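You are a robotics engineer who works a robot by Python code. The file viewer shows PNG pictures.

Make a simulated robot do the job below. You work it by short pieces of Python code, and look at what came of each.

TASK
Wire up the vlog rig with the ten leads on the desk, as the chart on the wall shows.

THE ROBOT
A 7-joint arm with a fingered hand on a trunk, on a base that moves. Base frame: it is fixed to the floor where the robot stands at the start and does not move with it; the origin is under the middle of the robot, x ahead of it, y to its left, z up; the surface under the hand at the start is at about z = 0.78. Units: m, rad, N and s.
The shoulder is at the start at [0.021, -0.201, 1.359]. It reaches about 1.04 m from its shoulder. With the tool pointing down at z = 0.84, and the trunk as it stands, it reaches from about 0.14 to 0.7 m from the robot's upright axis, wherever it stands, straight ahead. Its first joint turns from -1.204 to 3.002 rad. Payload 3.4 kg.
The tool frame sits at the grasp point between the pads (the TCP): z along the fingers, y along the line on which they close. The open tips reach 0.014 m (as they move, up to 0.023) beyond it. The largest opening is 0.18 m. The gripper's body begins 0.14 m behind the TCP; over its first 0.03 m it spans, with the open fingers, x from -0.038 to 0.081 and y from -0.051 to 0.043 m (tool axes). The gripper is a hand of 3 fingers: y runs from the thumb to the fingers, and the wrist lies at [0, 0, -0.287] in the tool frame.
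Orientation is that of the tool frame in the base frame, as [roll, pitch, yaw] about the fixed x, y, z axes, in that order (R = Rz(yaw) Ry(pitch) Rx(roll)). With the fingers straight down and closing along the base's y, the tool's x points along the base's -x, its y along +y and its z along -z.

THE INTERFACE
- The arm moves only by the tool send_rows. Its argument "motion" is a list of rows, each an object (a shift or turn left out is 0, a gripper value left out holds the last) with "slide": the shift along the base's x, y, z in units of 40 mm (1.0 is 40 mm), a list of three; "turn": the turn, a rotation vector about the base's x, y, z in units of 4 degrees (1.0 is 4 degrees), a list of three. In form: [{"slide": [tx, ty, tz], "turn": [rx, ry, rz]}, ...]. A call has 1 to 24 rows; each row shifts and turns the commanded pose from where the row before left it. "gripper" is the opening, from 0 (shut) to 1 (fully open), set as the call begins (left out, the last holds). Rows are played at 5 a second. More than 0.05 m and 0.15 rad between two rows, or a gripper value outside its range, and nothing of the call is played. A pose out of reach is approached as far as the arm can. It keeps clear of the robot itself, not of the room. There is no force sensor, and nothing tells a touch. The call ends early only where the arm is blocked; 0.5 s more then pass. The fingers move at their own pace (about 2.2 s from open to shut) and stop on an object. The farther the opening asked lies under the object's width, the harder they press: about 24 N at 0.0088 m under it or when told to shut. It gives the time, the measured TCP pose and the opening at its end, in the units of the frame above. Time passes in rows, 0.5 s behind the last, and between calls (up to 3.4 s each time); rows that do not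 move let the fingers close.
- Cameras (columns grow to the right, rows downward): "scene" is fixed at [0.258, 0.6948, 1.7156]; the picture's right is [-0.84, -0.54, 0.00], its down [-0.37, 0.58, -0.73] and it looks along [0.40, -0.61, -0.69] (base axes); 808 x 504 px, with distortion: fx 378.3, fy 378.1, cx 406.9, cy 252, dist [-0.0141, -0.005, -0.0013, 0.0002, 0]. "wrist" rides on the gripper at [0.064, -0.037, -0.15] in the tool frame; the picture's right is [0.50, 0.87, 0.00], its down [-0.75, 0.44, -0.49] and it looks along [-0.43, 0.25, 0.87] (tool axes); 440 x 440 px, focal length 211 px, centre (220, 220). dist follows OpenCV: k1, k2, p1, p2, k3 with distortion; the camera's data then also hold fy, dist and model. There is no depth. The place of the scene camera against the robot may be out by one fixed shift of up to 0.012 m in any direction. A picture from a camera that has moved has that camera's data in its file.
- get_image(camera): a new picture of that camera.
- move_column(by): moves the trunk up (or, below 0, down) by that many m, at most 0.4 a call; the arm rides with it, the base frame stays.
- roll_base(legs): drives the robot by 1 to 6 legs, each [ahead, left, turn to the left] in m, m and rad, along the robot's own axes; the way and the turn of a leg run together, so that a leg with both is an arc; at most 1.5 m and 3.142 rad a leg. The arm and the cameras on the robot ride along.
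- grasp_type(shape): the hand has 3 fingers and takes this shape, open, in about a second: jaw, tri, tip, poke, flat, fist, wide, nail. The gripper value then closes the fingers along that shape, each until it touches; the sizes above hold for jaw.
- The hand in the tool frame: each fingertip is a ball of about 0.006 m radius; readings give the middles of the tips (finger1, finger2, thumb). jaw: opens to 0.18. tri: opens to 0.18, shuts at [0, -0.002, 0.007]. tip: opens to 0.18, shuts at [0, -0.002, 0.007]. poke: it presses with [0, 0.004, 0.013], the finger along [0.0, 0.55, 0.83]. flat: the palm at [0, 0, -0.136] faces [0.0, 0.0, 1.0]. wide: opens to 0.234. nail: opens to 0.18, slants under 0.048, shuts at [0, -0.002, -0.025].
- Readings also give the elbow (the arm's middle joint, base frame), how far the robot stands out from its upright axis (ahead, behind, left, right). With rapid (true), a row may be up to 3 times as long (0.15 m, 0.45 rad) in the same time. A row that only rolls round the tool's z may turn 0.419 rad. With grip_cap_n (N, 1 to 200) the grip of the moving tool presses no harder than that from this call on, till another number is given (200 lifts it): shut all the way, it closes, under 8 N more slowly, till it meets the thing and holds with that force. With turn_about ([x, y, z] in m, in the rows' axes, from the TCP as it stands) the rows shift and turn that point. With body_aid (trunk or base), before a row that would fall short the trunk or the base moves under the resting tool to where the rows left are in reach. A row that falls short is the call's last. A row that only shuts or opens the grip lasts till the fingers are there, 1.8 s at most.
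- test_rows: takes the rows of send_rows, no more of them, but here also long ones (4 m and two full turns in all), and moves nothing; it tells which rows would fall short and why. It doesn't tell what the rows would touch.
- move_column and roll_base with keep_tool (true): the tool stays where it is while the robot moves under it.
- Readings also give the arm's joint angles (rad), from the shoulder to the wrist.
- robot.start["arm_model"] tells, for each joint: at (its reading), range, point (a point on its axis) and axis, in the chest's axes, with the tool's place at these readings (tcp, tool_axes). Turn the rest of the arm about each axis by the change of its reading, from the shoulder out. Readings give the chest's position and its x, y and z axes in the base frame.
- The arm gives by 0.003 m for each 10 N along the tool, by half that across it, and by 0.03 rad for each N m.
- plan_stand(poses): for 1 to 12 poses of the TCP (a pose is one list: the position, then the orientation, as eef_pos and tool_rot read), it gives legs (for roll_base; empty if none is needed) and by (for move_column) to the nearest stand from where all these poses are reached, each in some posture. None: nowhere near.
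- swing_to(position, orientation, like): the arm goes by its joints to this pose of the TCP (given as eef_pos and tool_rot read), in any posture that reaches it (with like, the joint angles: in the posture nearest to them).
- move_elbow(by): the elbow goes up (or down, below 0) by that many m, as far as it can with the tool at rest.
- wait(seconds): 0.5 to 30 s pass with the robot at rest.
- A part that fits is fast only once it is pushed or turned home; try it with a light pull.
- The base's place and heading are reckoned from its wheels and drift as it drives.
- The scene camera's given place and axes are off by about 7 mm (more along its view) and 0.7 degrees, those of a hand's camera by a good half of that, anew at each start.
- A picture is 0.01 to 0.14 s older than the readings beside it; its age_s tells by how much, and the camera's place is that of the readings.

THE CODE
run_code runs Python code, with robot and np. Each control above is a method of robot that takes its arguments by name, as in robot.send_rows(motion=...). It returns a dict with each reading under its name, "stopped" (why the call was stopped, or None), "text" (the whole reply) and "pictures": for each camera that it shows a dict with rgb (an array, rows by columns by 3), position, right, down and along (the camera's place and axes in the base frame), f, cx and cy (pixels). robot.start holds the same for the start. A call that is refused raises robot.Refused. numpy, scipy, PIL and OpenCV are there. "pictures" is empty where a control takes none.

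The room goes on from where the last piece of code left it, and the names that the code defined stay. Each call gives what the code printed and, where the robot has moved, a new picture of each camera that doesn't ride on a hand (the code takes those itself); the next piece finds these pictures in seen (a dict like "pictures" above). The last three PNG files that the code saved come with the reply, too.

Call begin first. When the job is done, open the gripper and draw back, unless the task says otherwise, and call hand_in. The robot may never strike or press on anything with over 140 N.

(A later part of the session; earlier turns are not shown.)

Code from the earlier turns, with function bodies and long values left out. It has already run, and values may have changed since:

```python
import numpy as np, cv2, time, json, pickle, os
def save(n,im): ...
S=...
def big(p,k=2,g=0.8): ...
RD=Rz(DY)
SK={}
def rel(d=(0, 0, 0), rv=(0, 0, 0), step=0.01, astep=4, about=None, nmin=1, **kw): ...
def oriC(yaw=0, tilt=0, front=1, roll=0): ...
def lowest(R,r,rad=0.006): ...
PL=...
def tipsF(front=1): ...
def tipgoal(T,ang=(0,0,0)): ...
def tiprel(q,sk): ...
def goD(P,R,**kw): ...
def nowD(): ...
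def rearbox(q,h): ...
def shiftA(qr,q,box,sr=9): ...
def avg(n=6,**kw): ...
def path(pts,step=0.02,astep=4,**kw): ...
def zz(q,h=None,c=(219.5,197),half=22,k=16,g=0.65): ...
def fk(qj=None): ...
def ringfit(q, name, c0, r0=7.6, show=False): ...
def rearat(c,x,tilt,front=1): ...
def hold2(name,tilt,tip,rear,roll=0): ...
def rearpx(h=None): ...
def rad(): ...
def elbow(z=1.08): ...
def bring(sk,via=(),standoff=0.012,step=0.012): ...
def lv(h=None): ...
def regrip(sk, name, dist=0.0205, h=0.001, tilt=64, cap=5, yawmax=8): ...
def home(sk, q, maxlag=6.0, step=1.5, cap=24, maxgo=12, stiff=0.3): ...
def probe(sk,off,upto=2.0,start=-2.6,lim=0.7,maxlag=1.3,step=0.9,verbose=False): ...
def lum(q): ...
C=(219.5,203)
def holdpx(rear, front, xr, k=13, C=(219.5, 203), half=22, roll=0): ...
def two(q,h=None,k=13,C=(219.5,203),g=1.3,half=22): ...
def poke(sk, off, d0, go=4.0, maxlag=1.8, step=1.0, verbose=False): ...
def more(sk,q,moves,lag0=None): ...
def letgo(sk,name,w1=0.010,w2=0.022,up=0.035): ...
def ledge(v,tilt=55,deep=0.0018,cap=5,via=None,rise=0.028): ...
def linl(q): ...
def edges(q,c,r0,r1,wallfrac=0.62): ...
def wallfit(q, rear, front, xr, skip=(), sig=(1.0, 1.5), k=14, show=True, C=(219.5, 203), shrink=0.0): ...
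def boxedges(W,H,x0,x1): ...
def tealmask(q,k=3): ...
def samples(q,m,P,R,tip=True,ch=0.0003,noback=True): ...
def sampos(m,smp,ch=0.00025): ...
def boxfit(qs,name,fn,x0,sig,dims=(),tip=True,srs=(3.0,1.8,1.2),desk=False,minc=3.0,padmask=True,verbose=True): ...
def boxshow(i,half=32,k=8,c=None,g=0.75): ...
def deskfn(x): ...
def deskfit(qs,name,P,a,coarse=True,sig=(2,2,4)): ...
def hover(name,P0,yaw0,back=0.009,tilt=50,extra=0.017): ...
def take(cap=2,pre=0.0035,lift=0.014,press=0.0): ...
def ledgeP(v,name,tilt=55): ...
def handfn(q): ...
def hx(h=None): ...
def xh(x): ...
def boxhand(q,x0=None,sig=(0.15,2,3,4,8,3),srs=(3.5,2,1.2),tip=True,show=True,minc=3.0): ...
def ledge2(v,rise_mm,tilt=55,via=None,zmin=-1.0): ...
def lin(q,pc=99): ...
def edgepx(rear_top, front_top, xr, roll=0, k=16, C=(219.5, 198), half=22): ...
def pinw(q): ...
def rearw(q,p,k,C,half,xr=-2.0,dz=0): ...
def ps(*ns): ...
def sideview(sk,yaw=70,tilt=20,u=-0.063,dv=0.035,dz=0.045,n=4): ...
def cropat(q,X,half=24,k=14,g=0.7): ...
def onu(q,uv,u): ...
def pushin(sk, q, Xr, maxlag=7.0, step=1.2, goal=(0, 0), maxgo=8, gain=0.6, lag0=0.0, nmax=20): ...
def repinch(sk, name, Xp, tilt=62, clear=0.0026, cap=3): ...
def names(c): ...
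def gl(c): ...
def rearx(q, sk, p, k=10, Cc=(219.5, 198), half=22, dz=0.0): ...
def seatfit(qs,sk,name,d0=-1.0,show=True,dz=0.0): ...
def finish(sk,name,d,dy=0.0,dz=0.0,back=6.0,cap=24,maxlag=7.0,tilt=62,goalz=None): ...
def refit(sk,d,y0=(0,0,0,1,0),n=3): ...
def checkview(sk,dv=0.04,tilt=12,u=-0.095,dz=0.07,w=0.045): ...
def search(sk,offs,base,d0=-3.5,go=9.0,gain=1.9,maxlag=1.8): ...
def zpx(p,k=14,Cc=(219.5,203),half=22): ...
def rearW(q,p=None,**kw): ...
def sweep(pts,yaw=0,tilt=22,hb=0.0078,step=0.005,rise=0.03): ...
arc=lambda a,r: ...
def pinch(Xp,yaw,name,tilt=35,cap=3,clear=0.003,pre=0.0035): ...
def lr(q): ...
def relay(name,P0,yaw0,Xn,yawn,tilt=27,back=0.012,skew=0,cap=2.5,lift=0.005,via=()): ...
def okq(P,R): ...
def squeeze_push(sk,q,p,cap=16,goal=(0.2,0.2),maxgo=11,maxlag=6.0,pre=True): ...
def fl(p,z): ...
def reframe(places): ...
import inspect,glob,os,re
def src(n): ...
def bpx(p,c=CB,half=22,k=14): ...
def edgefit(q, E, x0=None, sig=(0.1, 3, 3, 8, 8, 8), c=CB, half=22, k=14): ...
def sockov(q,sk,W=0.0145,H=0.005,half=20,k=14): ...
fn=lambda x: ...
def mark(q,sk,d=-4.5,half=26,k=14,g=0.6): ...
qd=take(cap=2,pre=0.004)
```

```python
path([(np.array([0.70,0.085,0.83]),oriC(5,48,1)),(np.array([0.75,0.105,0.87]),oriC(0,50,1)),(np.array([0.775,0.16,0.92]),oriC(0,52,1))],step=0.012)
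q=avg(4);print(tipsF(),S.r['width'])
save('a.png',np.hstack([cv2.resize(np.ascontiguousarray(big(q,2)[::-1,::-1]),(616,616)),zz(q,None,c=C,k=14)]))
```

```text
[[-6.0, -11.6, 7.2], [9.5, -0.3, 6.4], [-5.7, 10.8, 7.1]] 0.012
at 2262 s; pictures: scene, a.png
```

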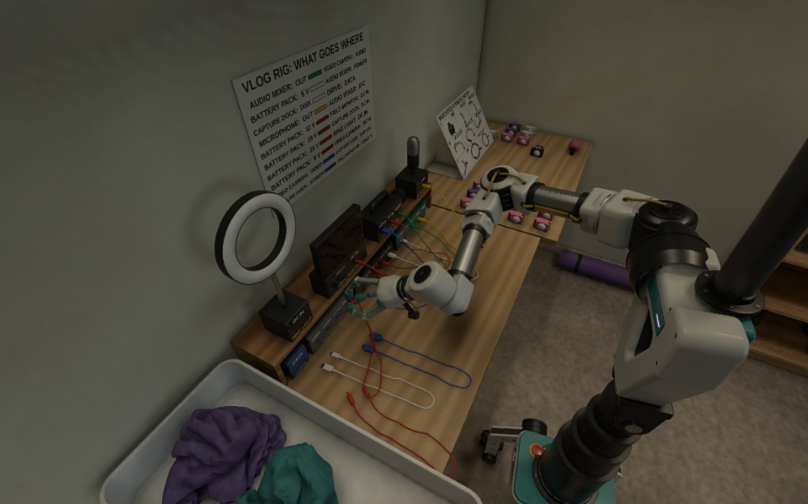

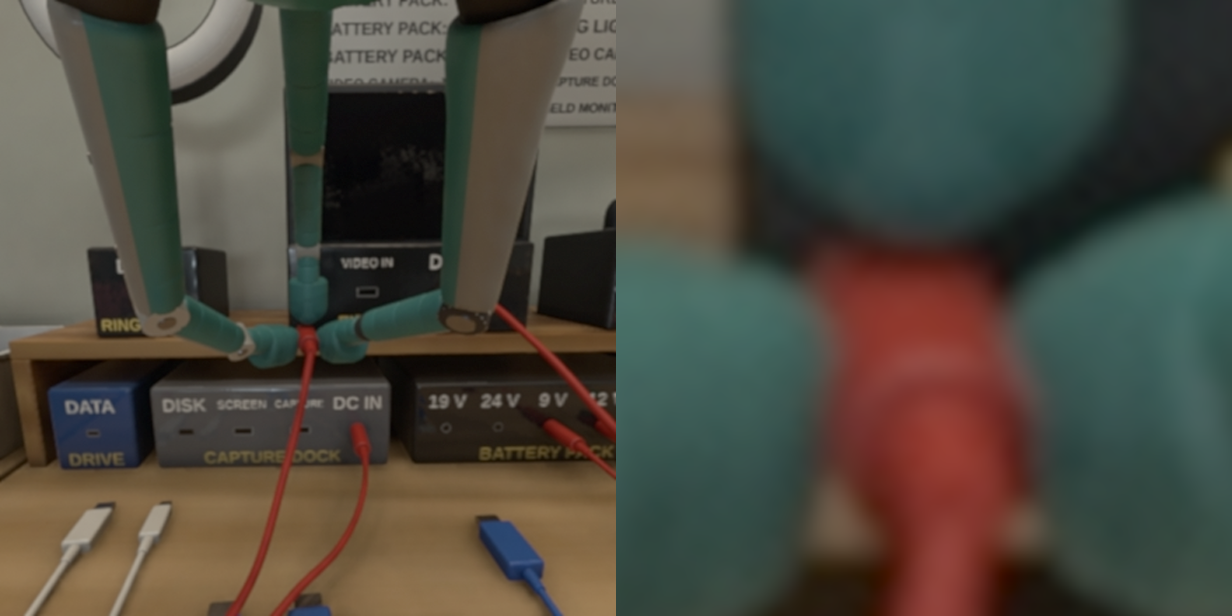

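```python
qv=ledge(0.203,deep=0.0016,via=[])
```

```text
L [-0.32 -0.15  7.96] [[-6.0, -11.6, 7.2], [9.5, -0.3, 6.4], [-5.7, 10.8, 7.1]] 0.012 22
  L [-0.88  0.55  1.78] [[-5.4, -11.3, 6.4], [11.3, -0.1, 6.3], [-5.7, 10.8, 7.1]] 0.0121 19
  L [-0.84  0.22 -0.92] [[-5.5, -12.9, 6.9], [12.9, 0.2, 5.5], [-6.3, 11.7, 7.4]] 0.015 19
  L [-0.78  0.36 -0.81] [[-3.7, -10.7, 6.4], [11.9, -0.5, 6.8], [-5.6, 10.1, 5.9]] 0.0131 19
   [[-5.5, -10.0, 7.2], [11.5, -0.1, 6.1], [-6.1, 10.1, 7.2]] 0.0127
at 2271 s; pictures: scene, a.png, b.png
```

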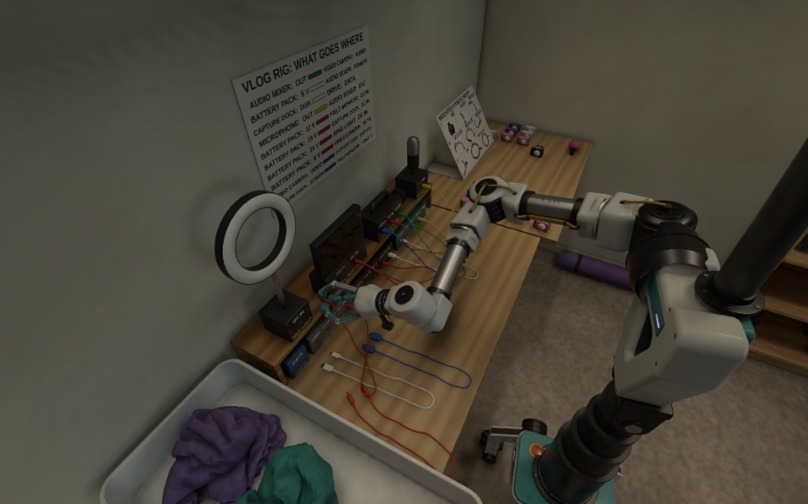

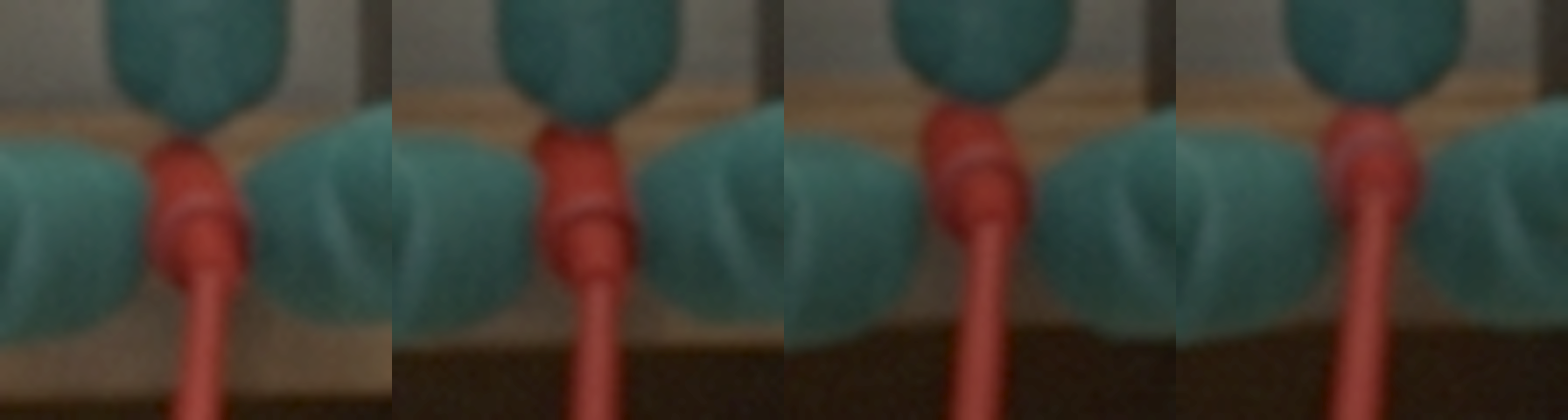

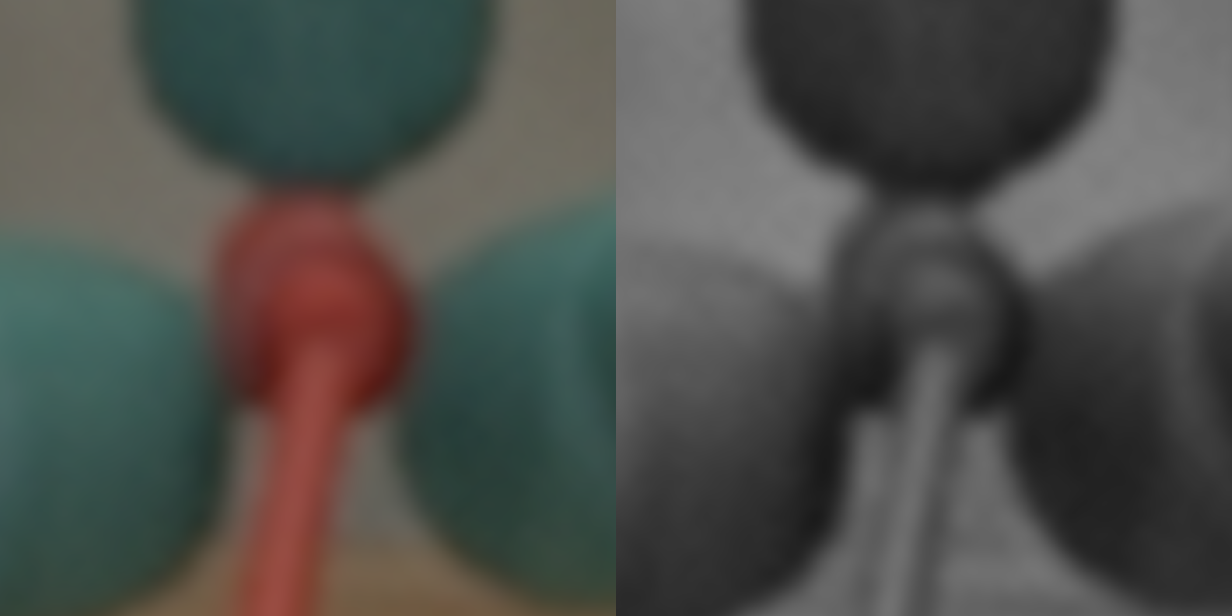

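```python
wallfit(qv,(322,320),(297,268),-6)
```

```text
wallfit rear [329. 329.] front [294. 272.] n 16 in 14 sd [0.17 0.13 0.08 0.29]
   tip [28.79  1.38 -2.54] rear [-6.   -1.23 -5.38] ang [ 4.29  4.67 -0.  ]
at 2271 s; pictures: b.png
```

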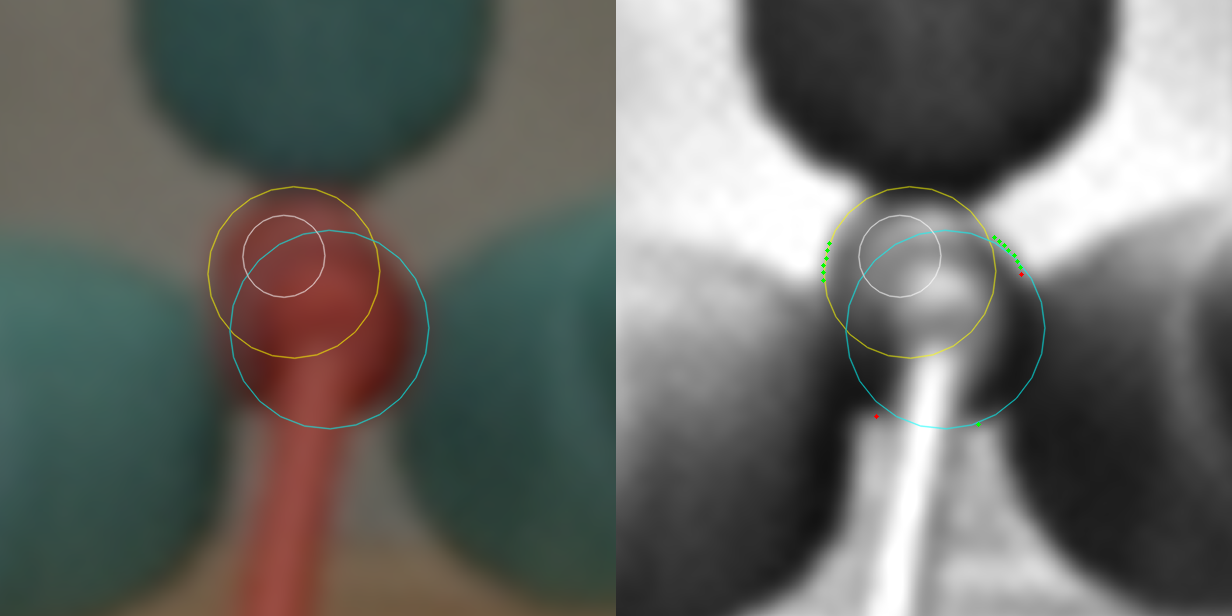

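```python
holdpx((323,325),(295,272),-6,k=14)
sk='bat.19';qw=qv
Pg,Rg=tipgoal(SK[sk]+[-0.012,0,0]);print(Pg)
via=[(np.array([0.775,0.19,0.93]),oriC(0,60,1)),(np.array([0.765,0.14,0.875]),Rg),(np.array([0.765,0.09,0.85]),Rg),(np.array([0.775,0.047,0.835]),Rg)]
print([okq(*w) for w in via])
qv=bring(sk,via)
print(shiftA(qw,qv,rearbox(qw,S.h),7).round(2))
save('a.png',np.hstack([cv2.resize(np.ascontiguousarray(big(qv,2)[::-1,::-1]),(616,616)),zz(qv,S.h,c=C,k=14)]))
```

```text
tip [28.85  1.14 -2.61] rear [-6.   -0.89 -5.15] ang [3.34 4.15 0.  ]
[0.7977 0.0451 0.8213]
[True, True, True, True]
  at [array([-11.57,   0.24,   0.57]), array([-0.14,  0.13,  0.22])] [[-5.7, -11.3, 7.4], [10.0, 0.0, 7.0], [-5.3, 8.6, 6.9]] 0.0106
[-1.6  -0.03  0.41]
at 2276 s; pictures: scene, a.png
```

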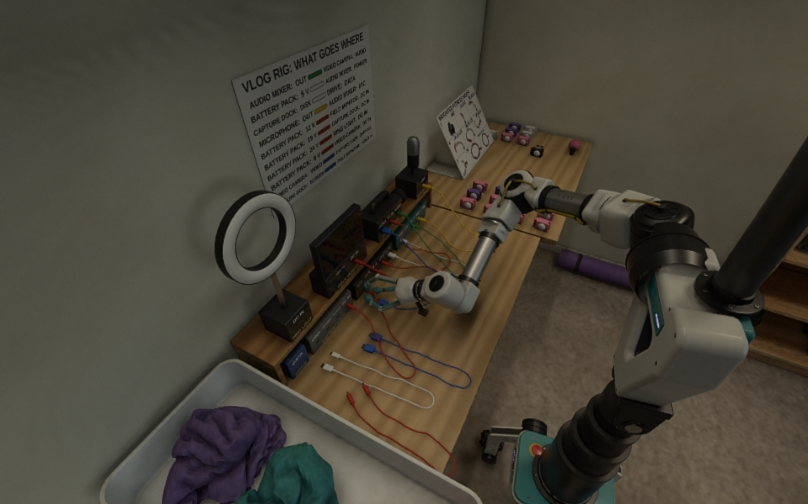

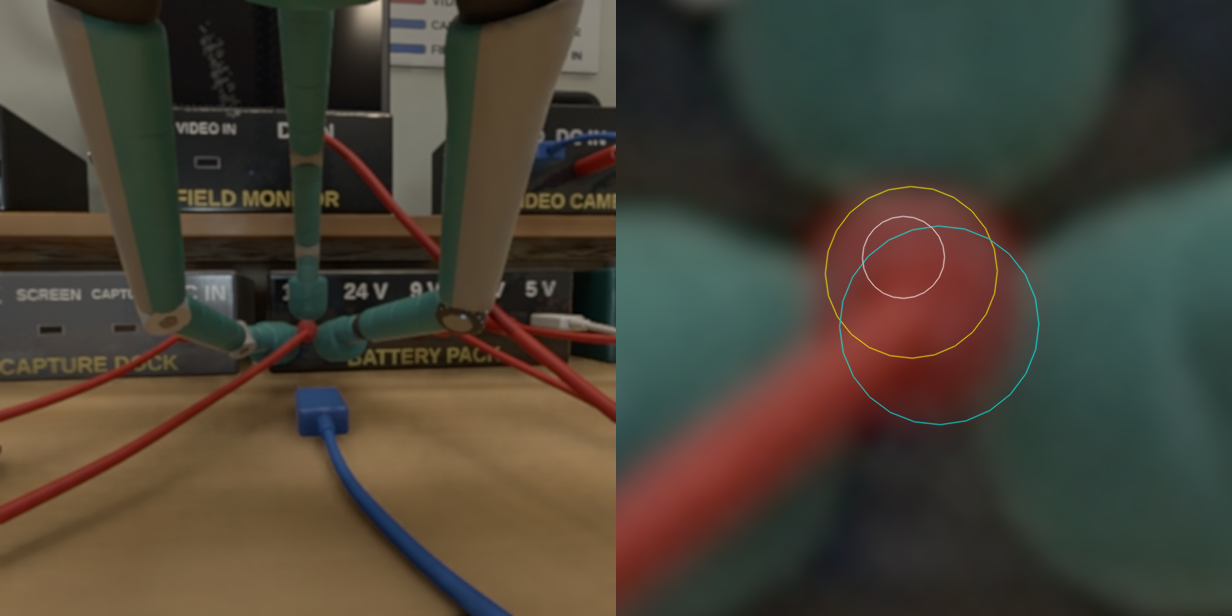

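```python
P,R=nowD()
rel([-0.02,-0.022,0.012],step=0.008);rel([-0.02,0.022,0.012],step=0.008)
goD(np.array([0.745,0.06,0.86]),oriC(0,34,1),step=0.012)
qw=avg(8);print(tipsF(),S.r['width'])
save('a.png',two(qw,k=14));save('b.png',np.ascontiguousarray(big(qw,2)[::-1,::-1]))
```

```text
[[-5.7, -11.3, 7.4], [10.0, 0.0, 7.0], [-5.3, 8.6, 6.9]] 0.0106
at 2280 s; pictures: scene, a.png, b.png
```

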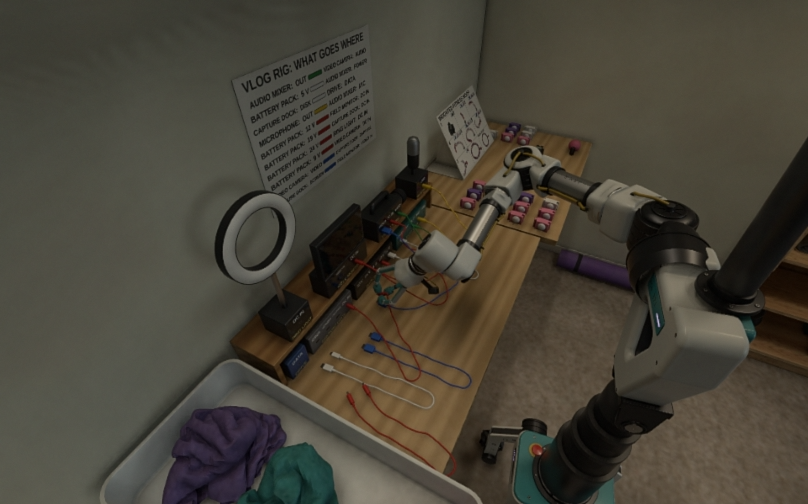

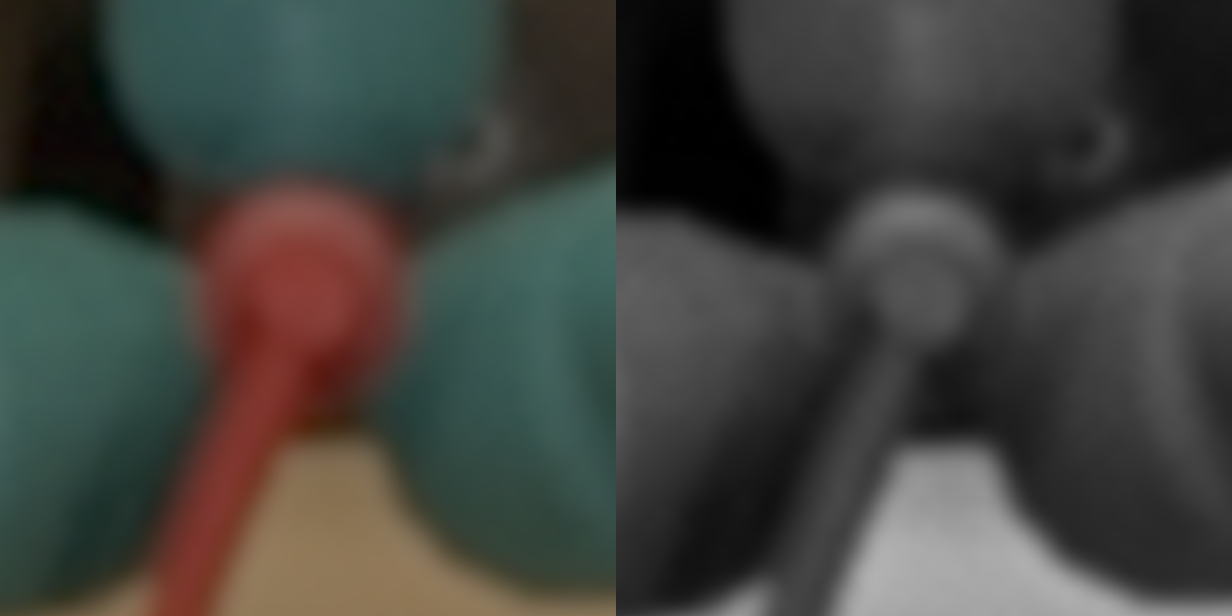

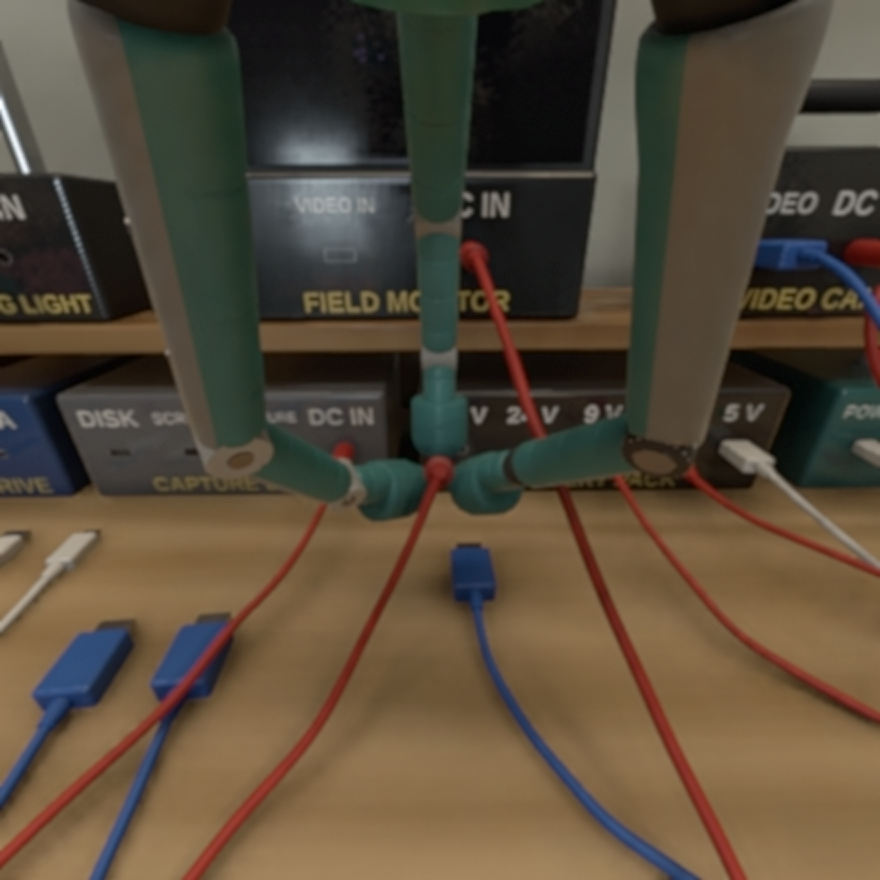

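```python
goD(np.array([0.71,0.075,0.85]),oriC(0,30,1),step=0.012)
qw=avg(10);print(tipsF(),S.r['width'])
save('a.png',two(qw,k=14))
```

```text
[[-5.7, -11.3, 7.4], [10.0, 0.0, 7.0], [-5.3, 8.6, 6.9]] 0.0106
at 2282 s; pictures: scene, a.png
```

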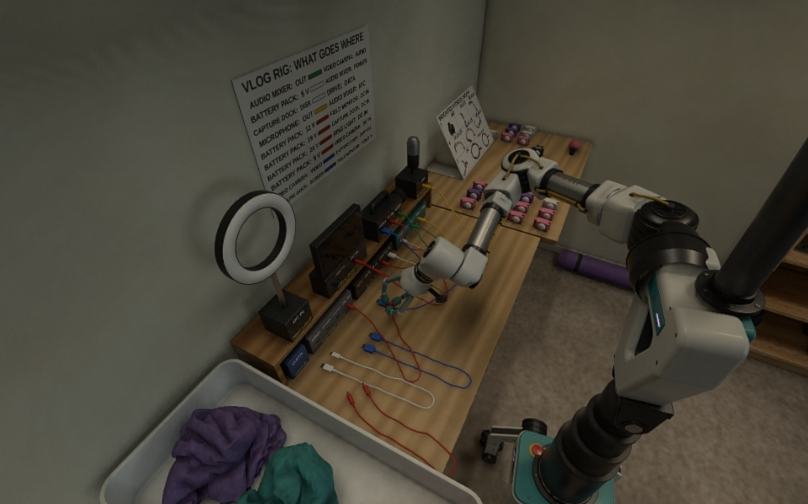

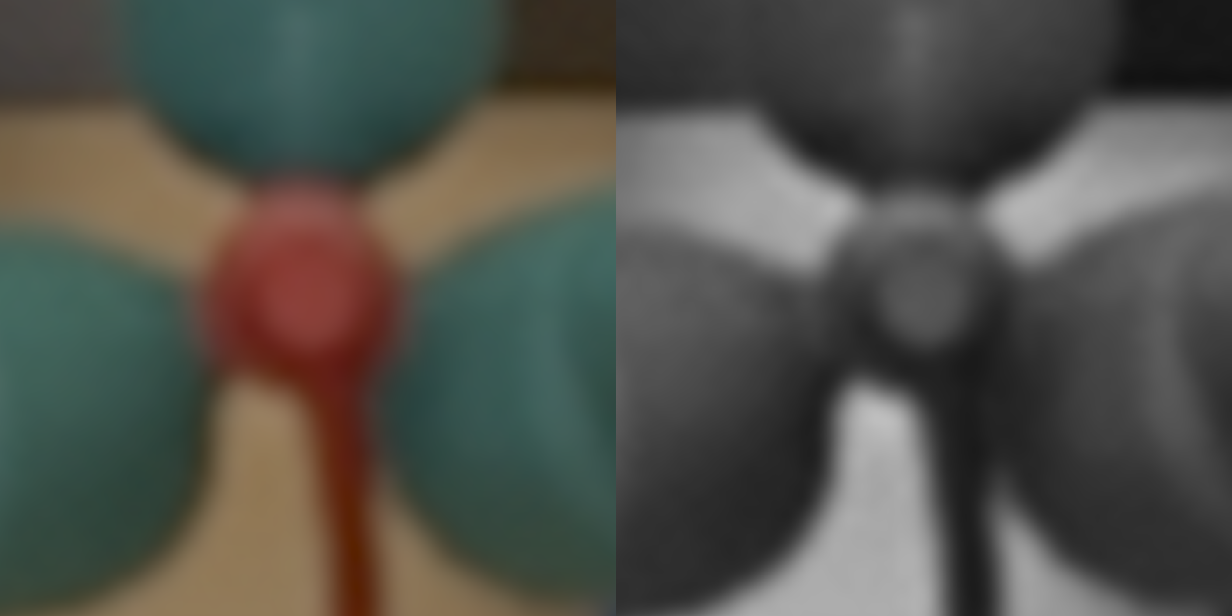

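```python
wallfit(qw,(302,293),(293,286),-6,sig=(1.0,0.7))
Pg,Rg=tipgoal(SK[sk]+[-0.012,0,0]);print(Pg,lowest(*nowD()) if False else '')
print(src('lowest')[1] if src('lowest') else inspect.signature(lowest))
```

```text
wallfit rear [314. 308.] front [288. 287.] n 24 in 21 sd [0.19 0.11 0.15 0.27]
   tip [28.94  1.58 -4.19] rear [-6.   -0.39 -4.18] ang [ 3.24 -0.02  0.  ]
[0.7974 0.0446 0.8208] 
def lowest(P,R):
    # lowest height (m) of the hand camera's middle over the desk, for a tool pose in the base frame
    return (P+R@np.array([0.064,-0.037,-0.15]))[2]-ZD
at 2282 s; pictures: b.png
```

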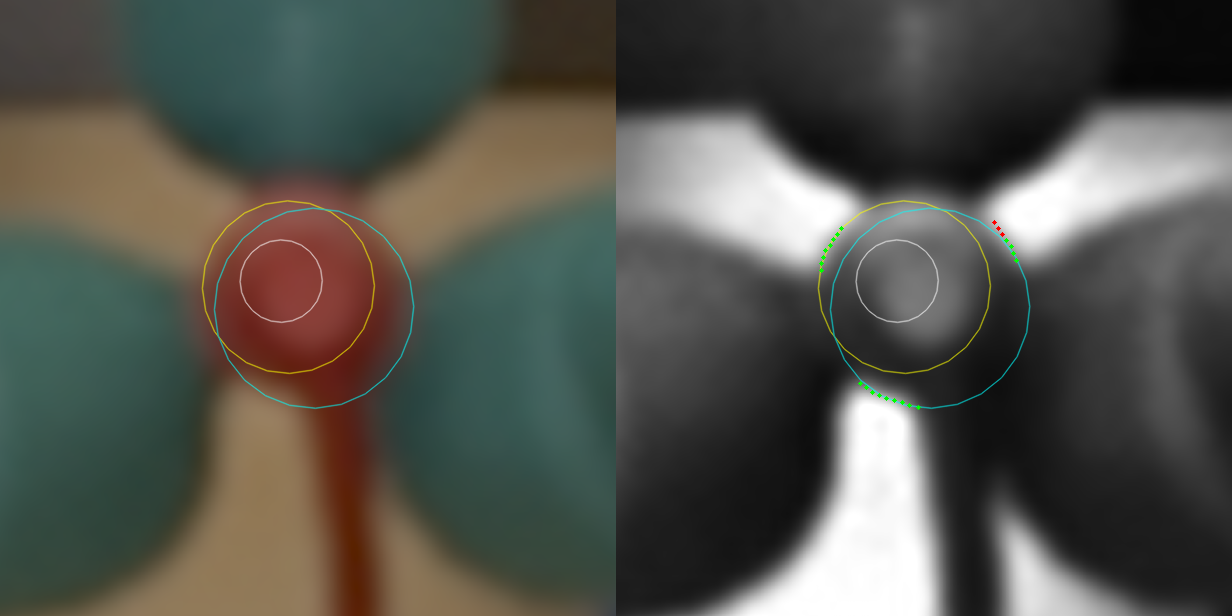

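```python
holdpx((306,299),(293,287),-6,k=14)
Pg,Rg=tipgoal(SK[sk]+[-0.012,0,0])
via=[(np.array([0.755,0.05,0.845]),oriC(0,50,1)),(np.array([0.775,0.04,0.83]),Rg)]
qv=bring(sk,via,standoff=0.014)
print(shiftA(qw,qv,rearbox(qw,S.h),7).round(2))
S.lag=0;S.ang=(0,0,0)
q,d=poke(sk,(0,0),-7,go=12.0,maxlag=1.8)
save('a.png',np.hstack([zz(qv,S.h,c=C,k=14),zz(q,S.h,c=C,k=14)]))
```

```text
tip [28.98  1.01 -4.4 ] rear [-6.    0.03 -3.7 ] ang [ 1.61 -1.14 -0.  ]
  at [array([-14.24,  -1.42,   1.67]), array([-0.04, -0.17, -0.14])] [[-5.7, -11.3, 7.4], [9.5, -0.7, 6.3], [-5.3, 8.6, 6.9]] 0.0107
[-0.79  0.06  0.66]
 poke (0, 0) -> [ 0.92 -0.15  0.35] lag 2.05 -6.6/0.5(-0.1,0.0) -5.0/-0.0(-0.0,0.1) -4.1/0.0(-0.1,0.0) -3.9/0.8(-0.0,0.1) -2.1/0.0(-0.1,0.0) -1.1/0.1(-0.3,-0.1) -0.5/0.5(-0.3,-0.3) 0.3/0.7(-0.8,-1.1) 0.8/1.2(-0.8,-1.6) 0.9/2.1(-0.8,-1.5)
at 2292 s; pictures: scene, a.png
```

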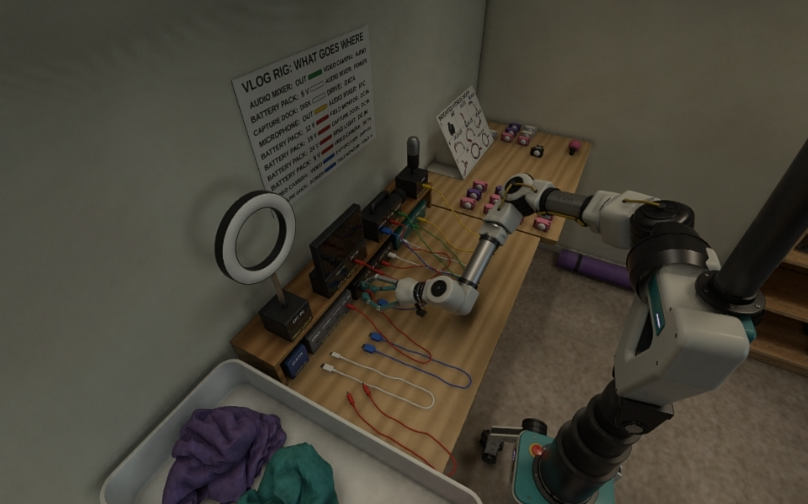

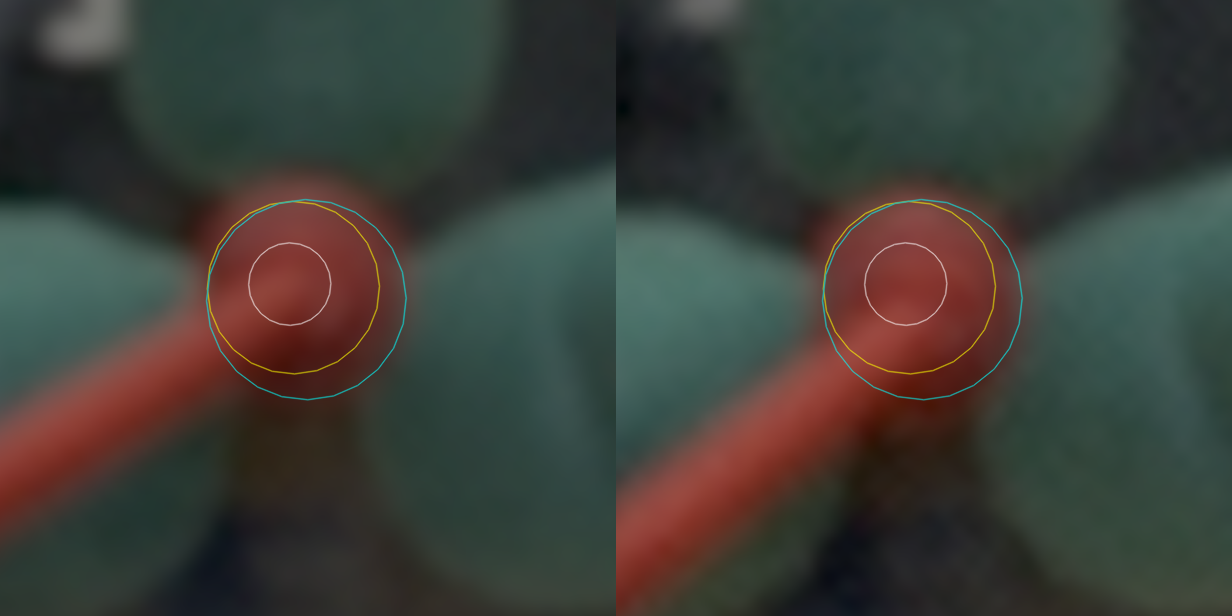

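```python
q,d=search(sk,[(0.4,1.7),(-1.5,1.0),(1.8,0.3),(0,3.2),(0,-1.7)],0.6,d0=-3.5,go=9.0)
save('a.png',np.hstack([zz(S.pq[0],S.h,c=C,k=14),zz(q,S.h,c=C,k=14)]))
```

```text
poke (0.4, 1.7) -> [ 0.26 -0.14  1.89] lag 2.33 -2.9/0.5(-0.0,0.1) -2.1/0.7(-0.3,0.4) -1.2/0.8(-0.2,0.1) -0.8/1.4(-0.4,-0.2) 0.2/1.4(-0.8,0.0) 0.3/2.3(-0.9,-0.1)
 poke (-1.5, 1.0) -> [-0.17 -1.46  0.34] lag 1.90 -3.6/1.3(-0.1,0.1) -1.4/0.1(-0.1,0.1) -0.8/0.5(-0.2,0.0) -0.2/1.0(-1.3,-1.2) -0.2/1.9(-1.7,-1.2)
 poke (1.8, 0.3) -> [-0.13  1.52  0.4 ] lag 2.22 -2.8/0.9(-0.0,0.1) -1.7/0.8(-0.1,0.0) -1.1/1.2(-0.2,-0.0) -0.3/1.4(-0.6,-1.2) -0.1/2.2(-0.5,-1.5)
 poke (0, 3.2) -> [0.69 0.08 3.3 ] lag 2.60 -2.2/0.5(-0.1,0.0) -1.4/0.7(-0.4,-0.0) -0.5/0.8(-0.5,0.0) 0.6/0.7(-0.5,-0.2) 0.7/1.6(-0.4,-0.5) 0.7/2.6(-0.4,-0.5)
 poke (0, -1.7) -> [-0.89  0.4  -0.94] lag 1.84 -2.2/0.2(-0.1,0.1) -1.5/0.4(0.2,0.4) -1.4/1.3(0.1,0.4) -0.9/1.8(-0.1,0.6)
[((0.4, 1.7), np.float64(-0.14)), ((-1.5, 1.0), np.float64(-0.44)), ((1.8, 0.3), np.float64(-0.5)), ((0, 3.2), np.float64(0.21)), ((0, -1.7), np.float64(-1.14))]
at 2315 s; pictures: scene, a.png
```

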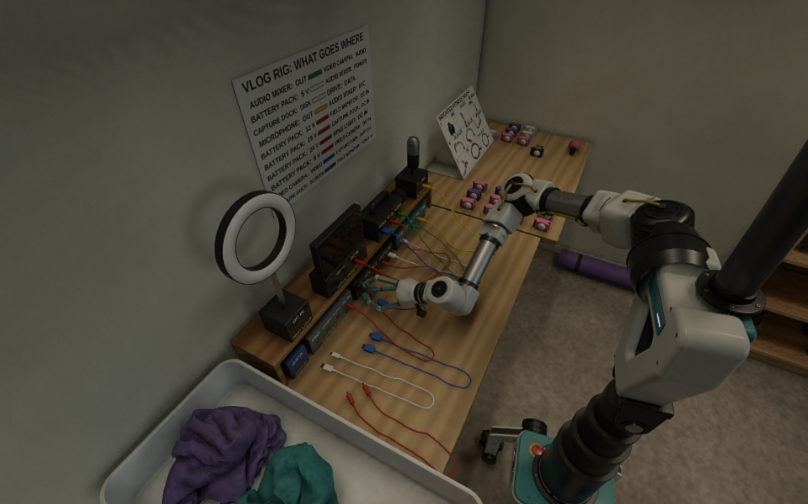

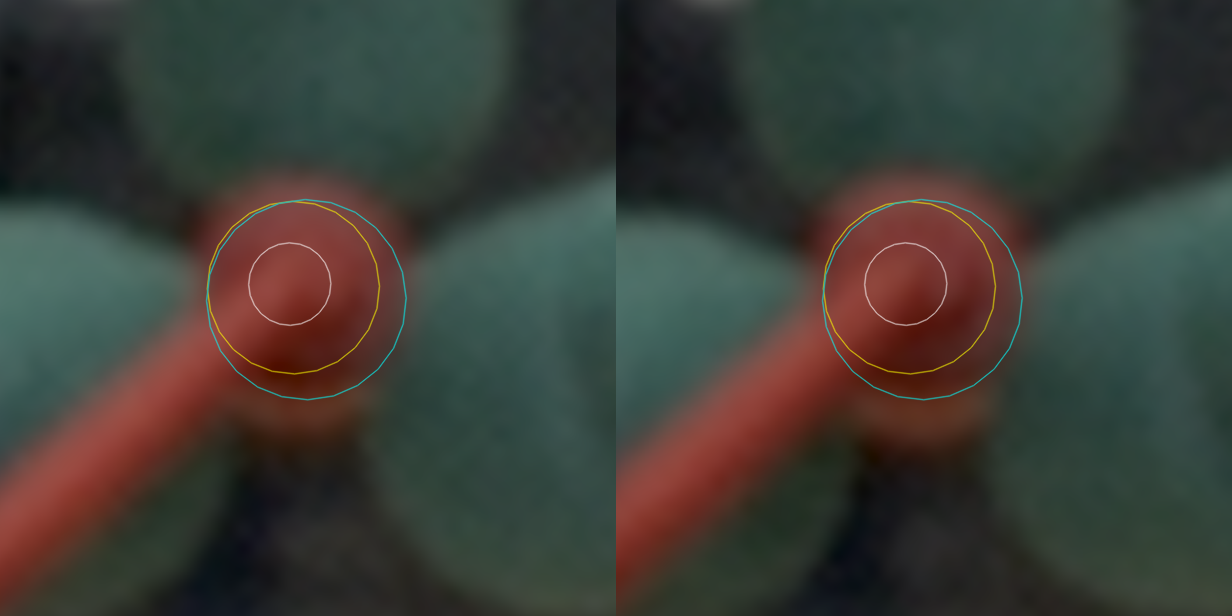

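```python
rel([-0.014,0,0],step=0.005);S.lag=0
qb=avg(8);print(tipsF(),S.r['width'])
goD(np.array([0.76,0.05,0.84]),oriC(0,50,1),step=0.012)
goD(np.array([0.715,0.055,0.85]),oriC(0,30,1),step=0.012)
qw=avg(10);print(tipsF(),S.r['width'])
save('a.png',two(qw,k=14));save('b.png',two(qb,k=14))
```

```text
[[-3.8, -11.0, 8.0], [9.6, -0.1, 6.5], [-5.3, 8.6, 6.9]] 0.0076
[[-3.8, -11.0, 8.0], [9.6, -0.1, 6.5], [-5.3, 8.6, 6.9]] 0.0076
at 2319 s; pictures: scene, a.png, b.png
```

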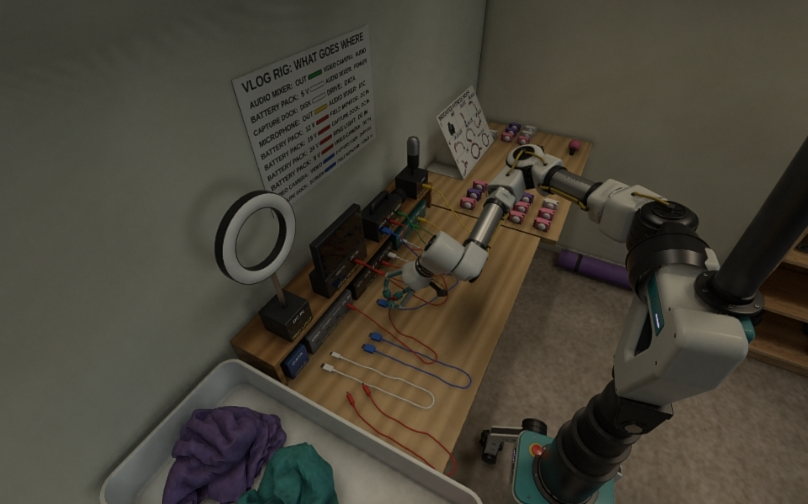

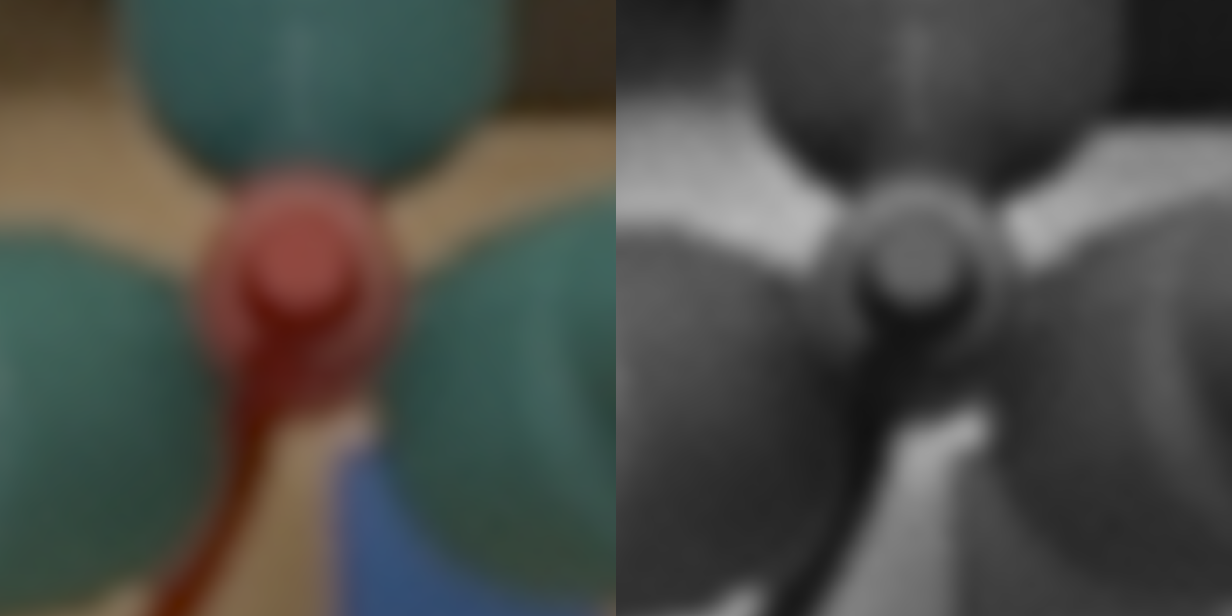

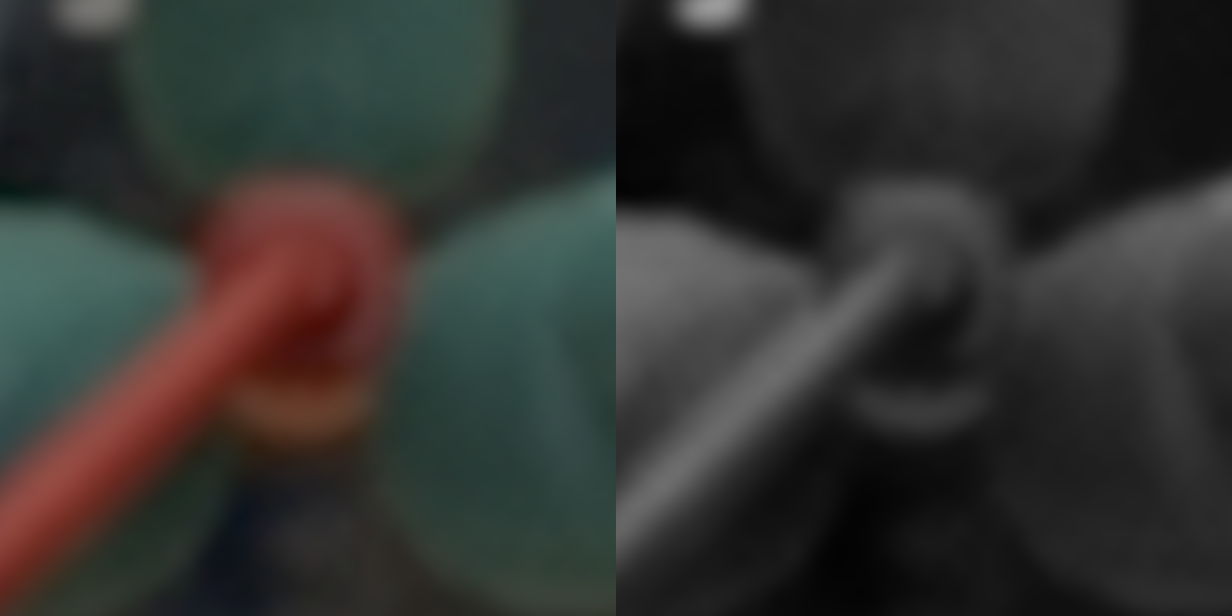

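```python
holdpx((302,279),(297,345),-5,k=14)
S.ang=(0,-7,0)
Pg,Rg=tipgoal(SK[sk]+[-0.012,0,0],S.ang);print(Pg,lowest(RD@Pg,RD@Rg))
path([(np.array([0.76,0.047,0.84]),oriC(0,50,1)),(Pg+[-0.012,0,0.003],Rg),(Pg,Rg)],step=0.012)
qv=avg(6);print(tiprel(qv,sk))
S.lag=0
q,d=poke(sk,(0,0),-4,go=9.0,maxlag=1.8)
save('a.png',np.hstack([zz(qv,S.h,c=C,k=14),zz(q,S.h,c=C,k=14)]))
```

```text
tip [29.26  0.66 -9.79] rear [-5.    0.23 -2.64] ang [  0.72 -11.78  -0.  ]
[0.7964 0.0442 0.8239] 0.033844825018014446
(array([-10.7529,   0.8884,   2.5244]), array([-0.2409, -6.9321,  0.0474]))
 poke (0, 0) -> [ 1.31 -0.05  0.09] lag 2.32 -2.9/0.6(0.0,0.1) -2.2/0.8(-0.0,0.0) -1.1/0.8(-0.0,-0.1) -0.5/1.2(-0.1,0.1) 0.5/1.2(-0.2,0.1) 1.2/1.4(-0.2,-0.3) 1.3/2.3(-0.4,-0.2)
at 2327 s; pictures: scene, a.png
```

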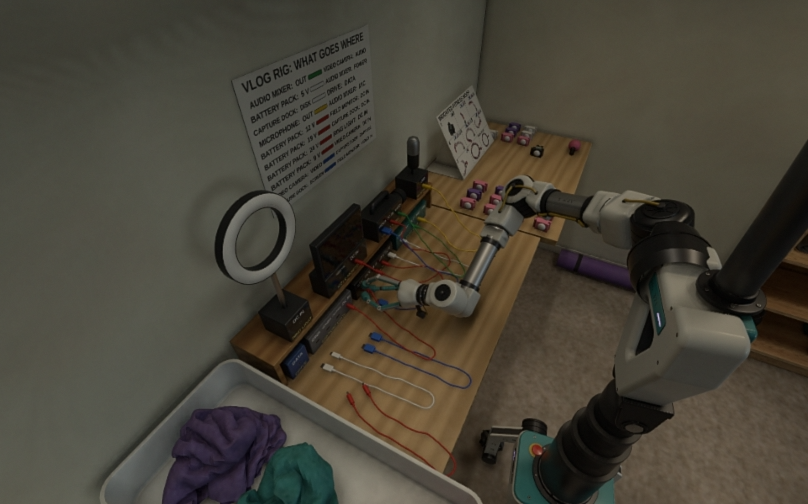

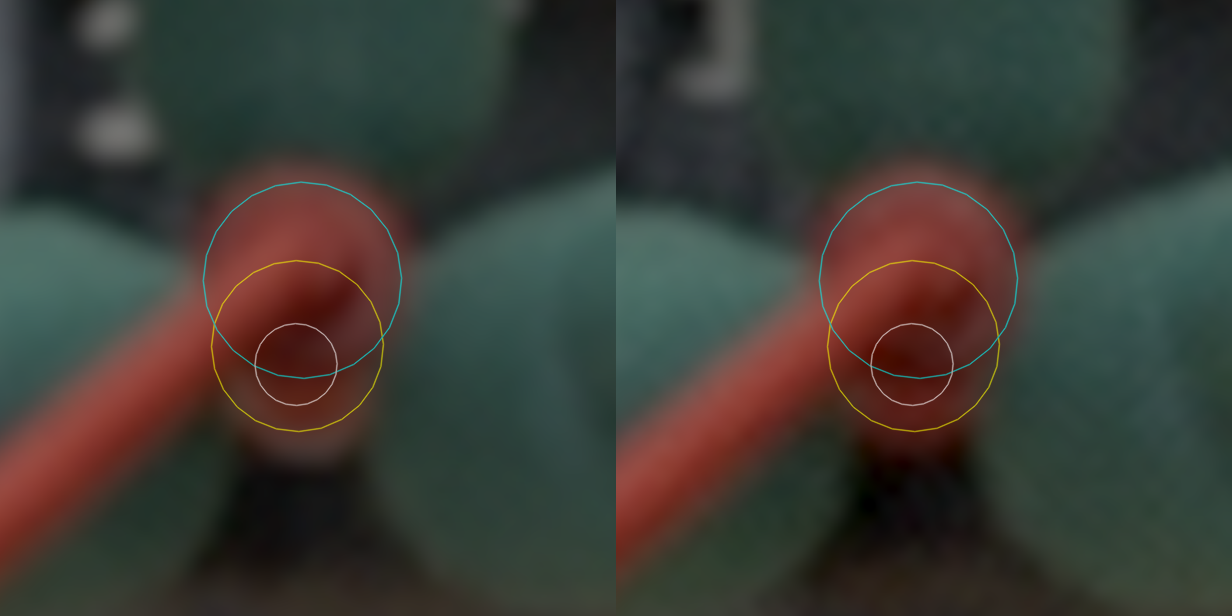

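```python
rel([-0.006,0,0.002],step=0.004);S.lag=0
qb=avg(8);print(tipsF(),S.r['width'])
holdpx((302,271),(296,383),-5,k=14)
save('a.png',np.hstack([zz(qb,None,c=C,k=14,g=0.5),zz(qb,S.h,c=C,k=14,g=0.5)]))
```

```text
[[-3.8, -11.0, 8.0], [9.8, -0.4, 6.7], [-5.3, 8.6, 6.9]] 0.0076
   tip [ 28.25   0.79 -13.13] rear [-5.    0.23 -2.2 ] ang [  0.97 -18.19  -0.  ]
at 2328 s; pictures: scene, a.png
```

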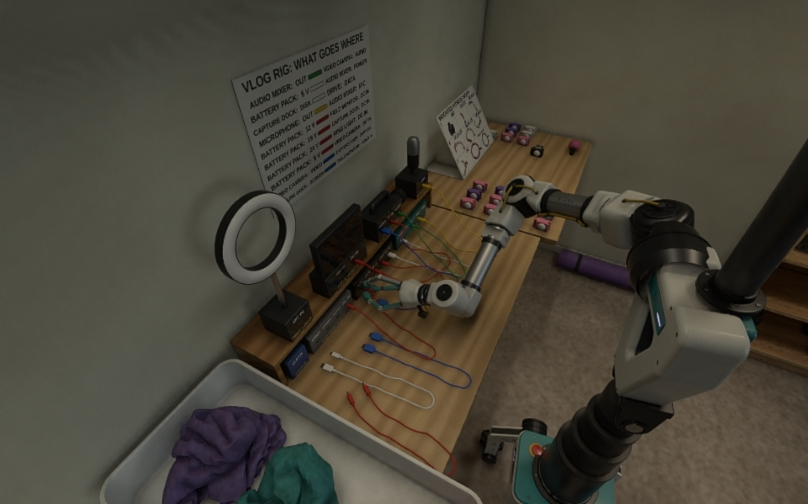

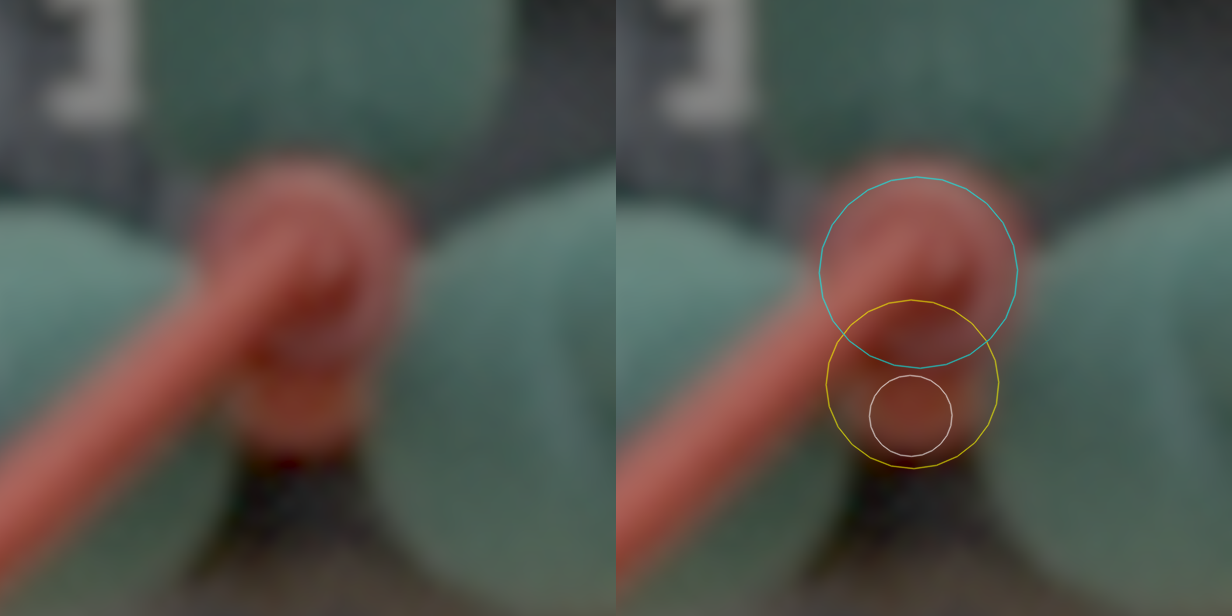

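```python
holdpx((304,266),(297,366),-5,k=14)
S.ang=(0,-11.5,0)
Pg,Rg=tipgoal(SK[sk]+[-0.005,0,0],S.ang);print(Pg,lowest(RD@Pg,RD@Rg))
q,d=search(sk,[(0,0),(0,1.6),(0,-1.6)],1.0,d0=-3.0,go=9.0,gain=1.5)
save('a.png',np.hstack([zz(S.pq[0],S.h,c=C,k=14),zz(q,S.h,c=C,k=14)]))
```

```text
tip [ 28.58   0.73 -11.79] rear [-5.    0.11 -1.93] ang [  1.05 -16.37  -0.  ]
[0.8039 0.0443 0.8259] 0.035579928460458654
 poke (0, 0) -> [1.24 0.16 0.73] lag 2.47 -3.3/1.0(-0.2,-0.0) -1.6/0.3(-0.1,0.1) -1.1/0.8(0.2,0.9) -0.6/1.3(-0.0,0.7) 0.3/1.4(-0.1,0.8) 1.2/1.5(0.3,1.4) 1.2/2.5(0.3,1.4)
 poke (0, 1.6) -> [ 1.98 -0.12  1.2 ] lag 2.32 -1.5/-0.2(0.0,0.1) -0.5/-0.2(0.2,0.5) -0.3/0.6(0.2,0.8) 0.9/0.4(-0.0,0.8) 0.9/1.4(0.2,0.5) 1.6/1.7(0.2,1.0) 2.0/2.3(0.1,0.6)
 poke (0, -1.6) -> [ 2.16  0.66 -1.55] lag 1.94 -2.4/-0.5(0.1,0.0) -2.1/0.2(0.1,0.1) -0.9/0.0(-0.3,-0.6) -0.2/0.3(-0.2,-0.5) 0.8/0.2(-0.1,-0.7) 1.0/1.1(0.4,-0.4) 1.5/1.6(0.4,-0.3) 2.2/1.9(0.5,-0.3)
[((0, 0), np.float64(0.8)), ((0, 1.6), np.float64(1.58)), ((0, -1.6), np.float64(1.88))]
at 2344 s; pictures: scene, a.png
```

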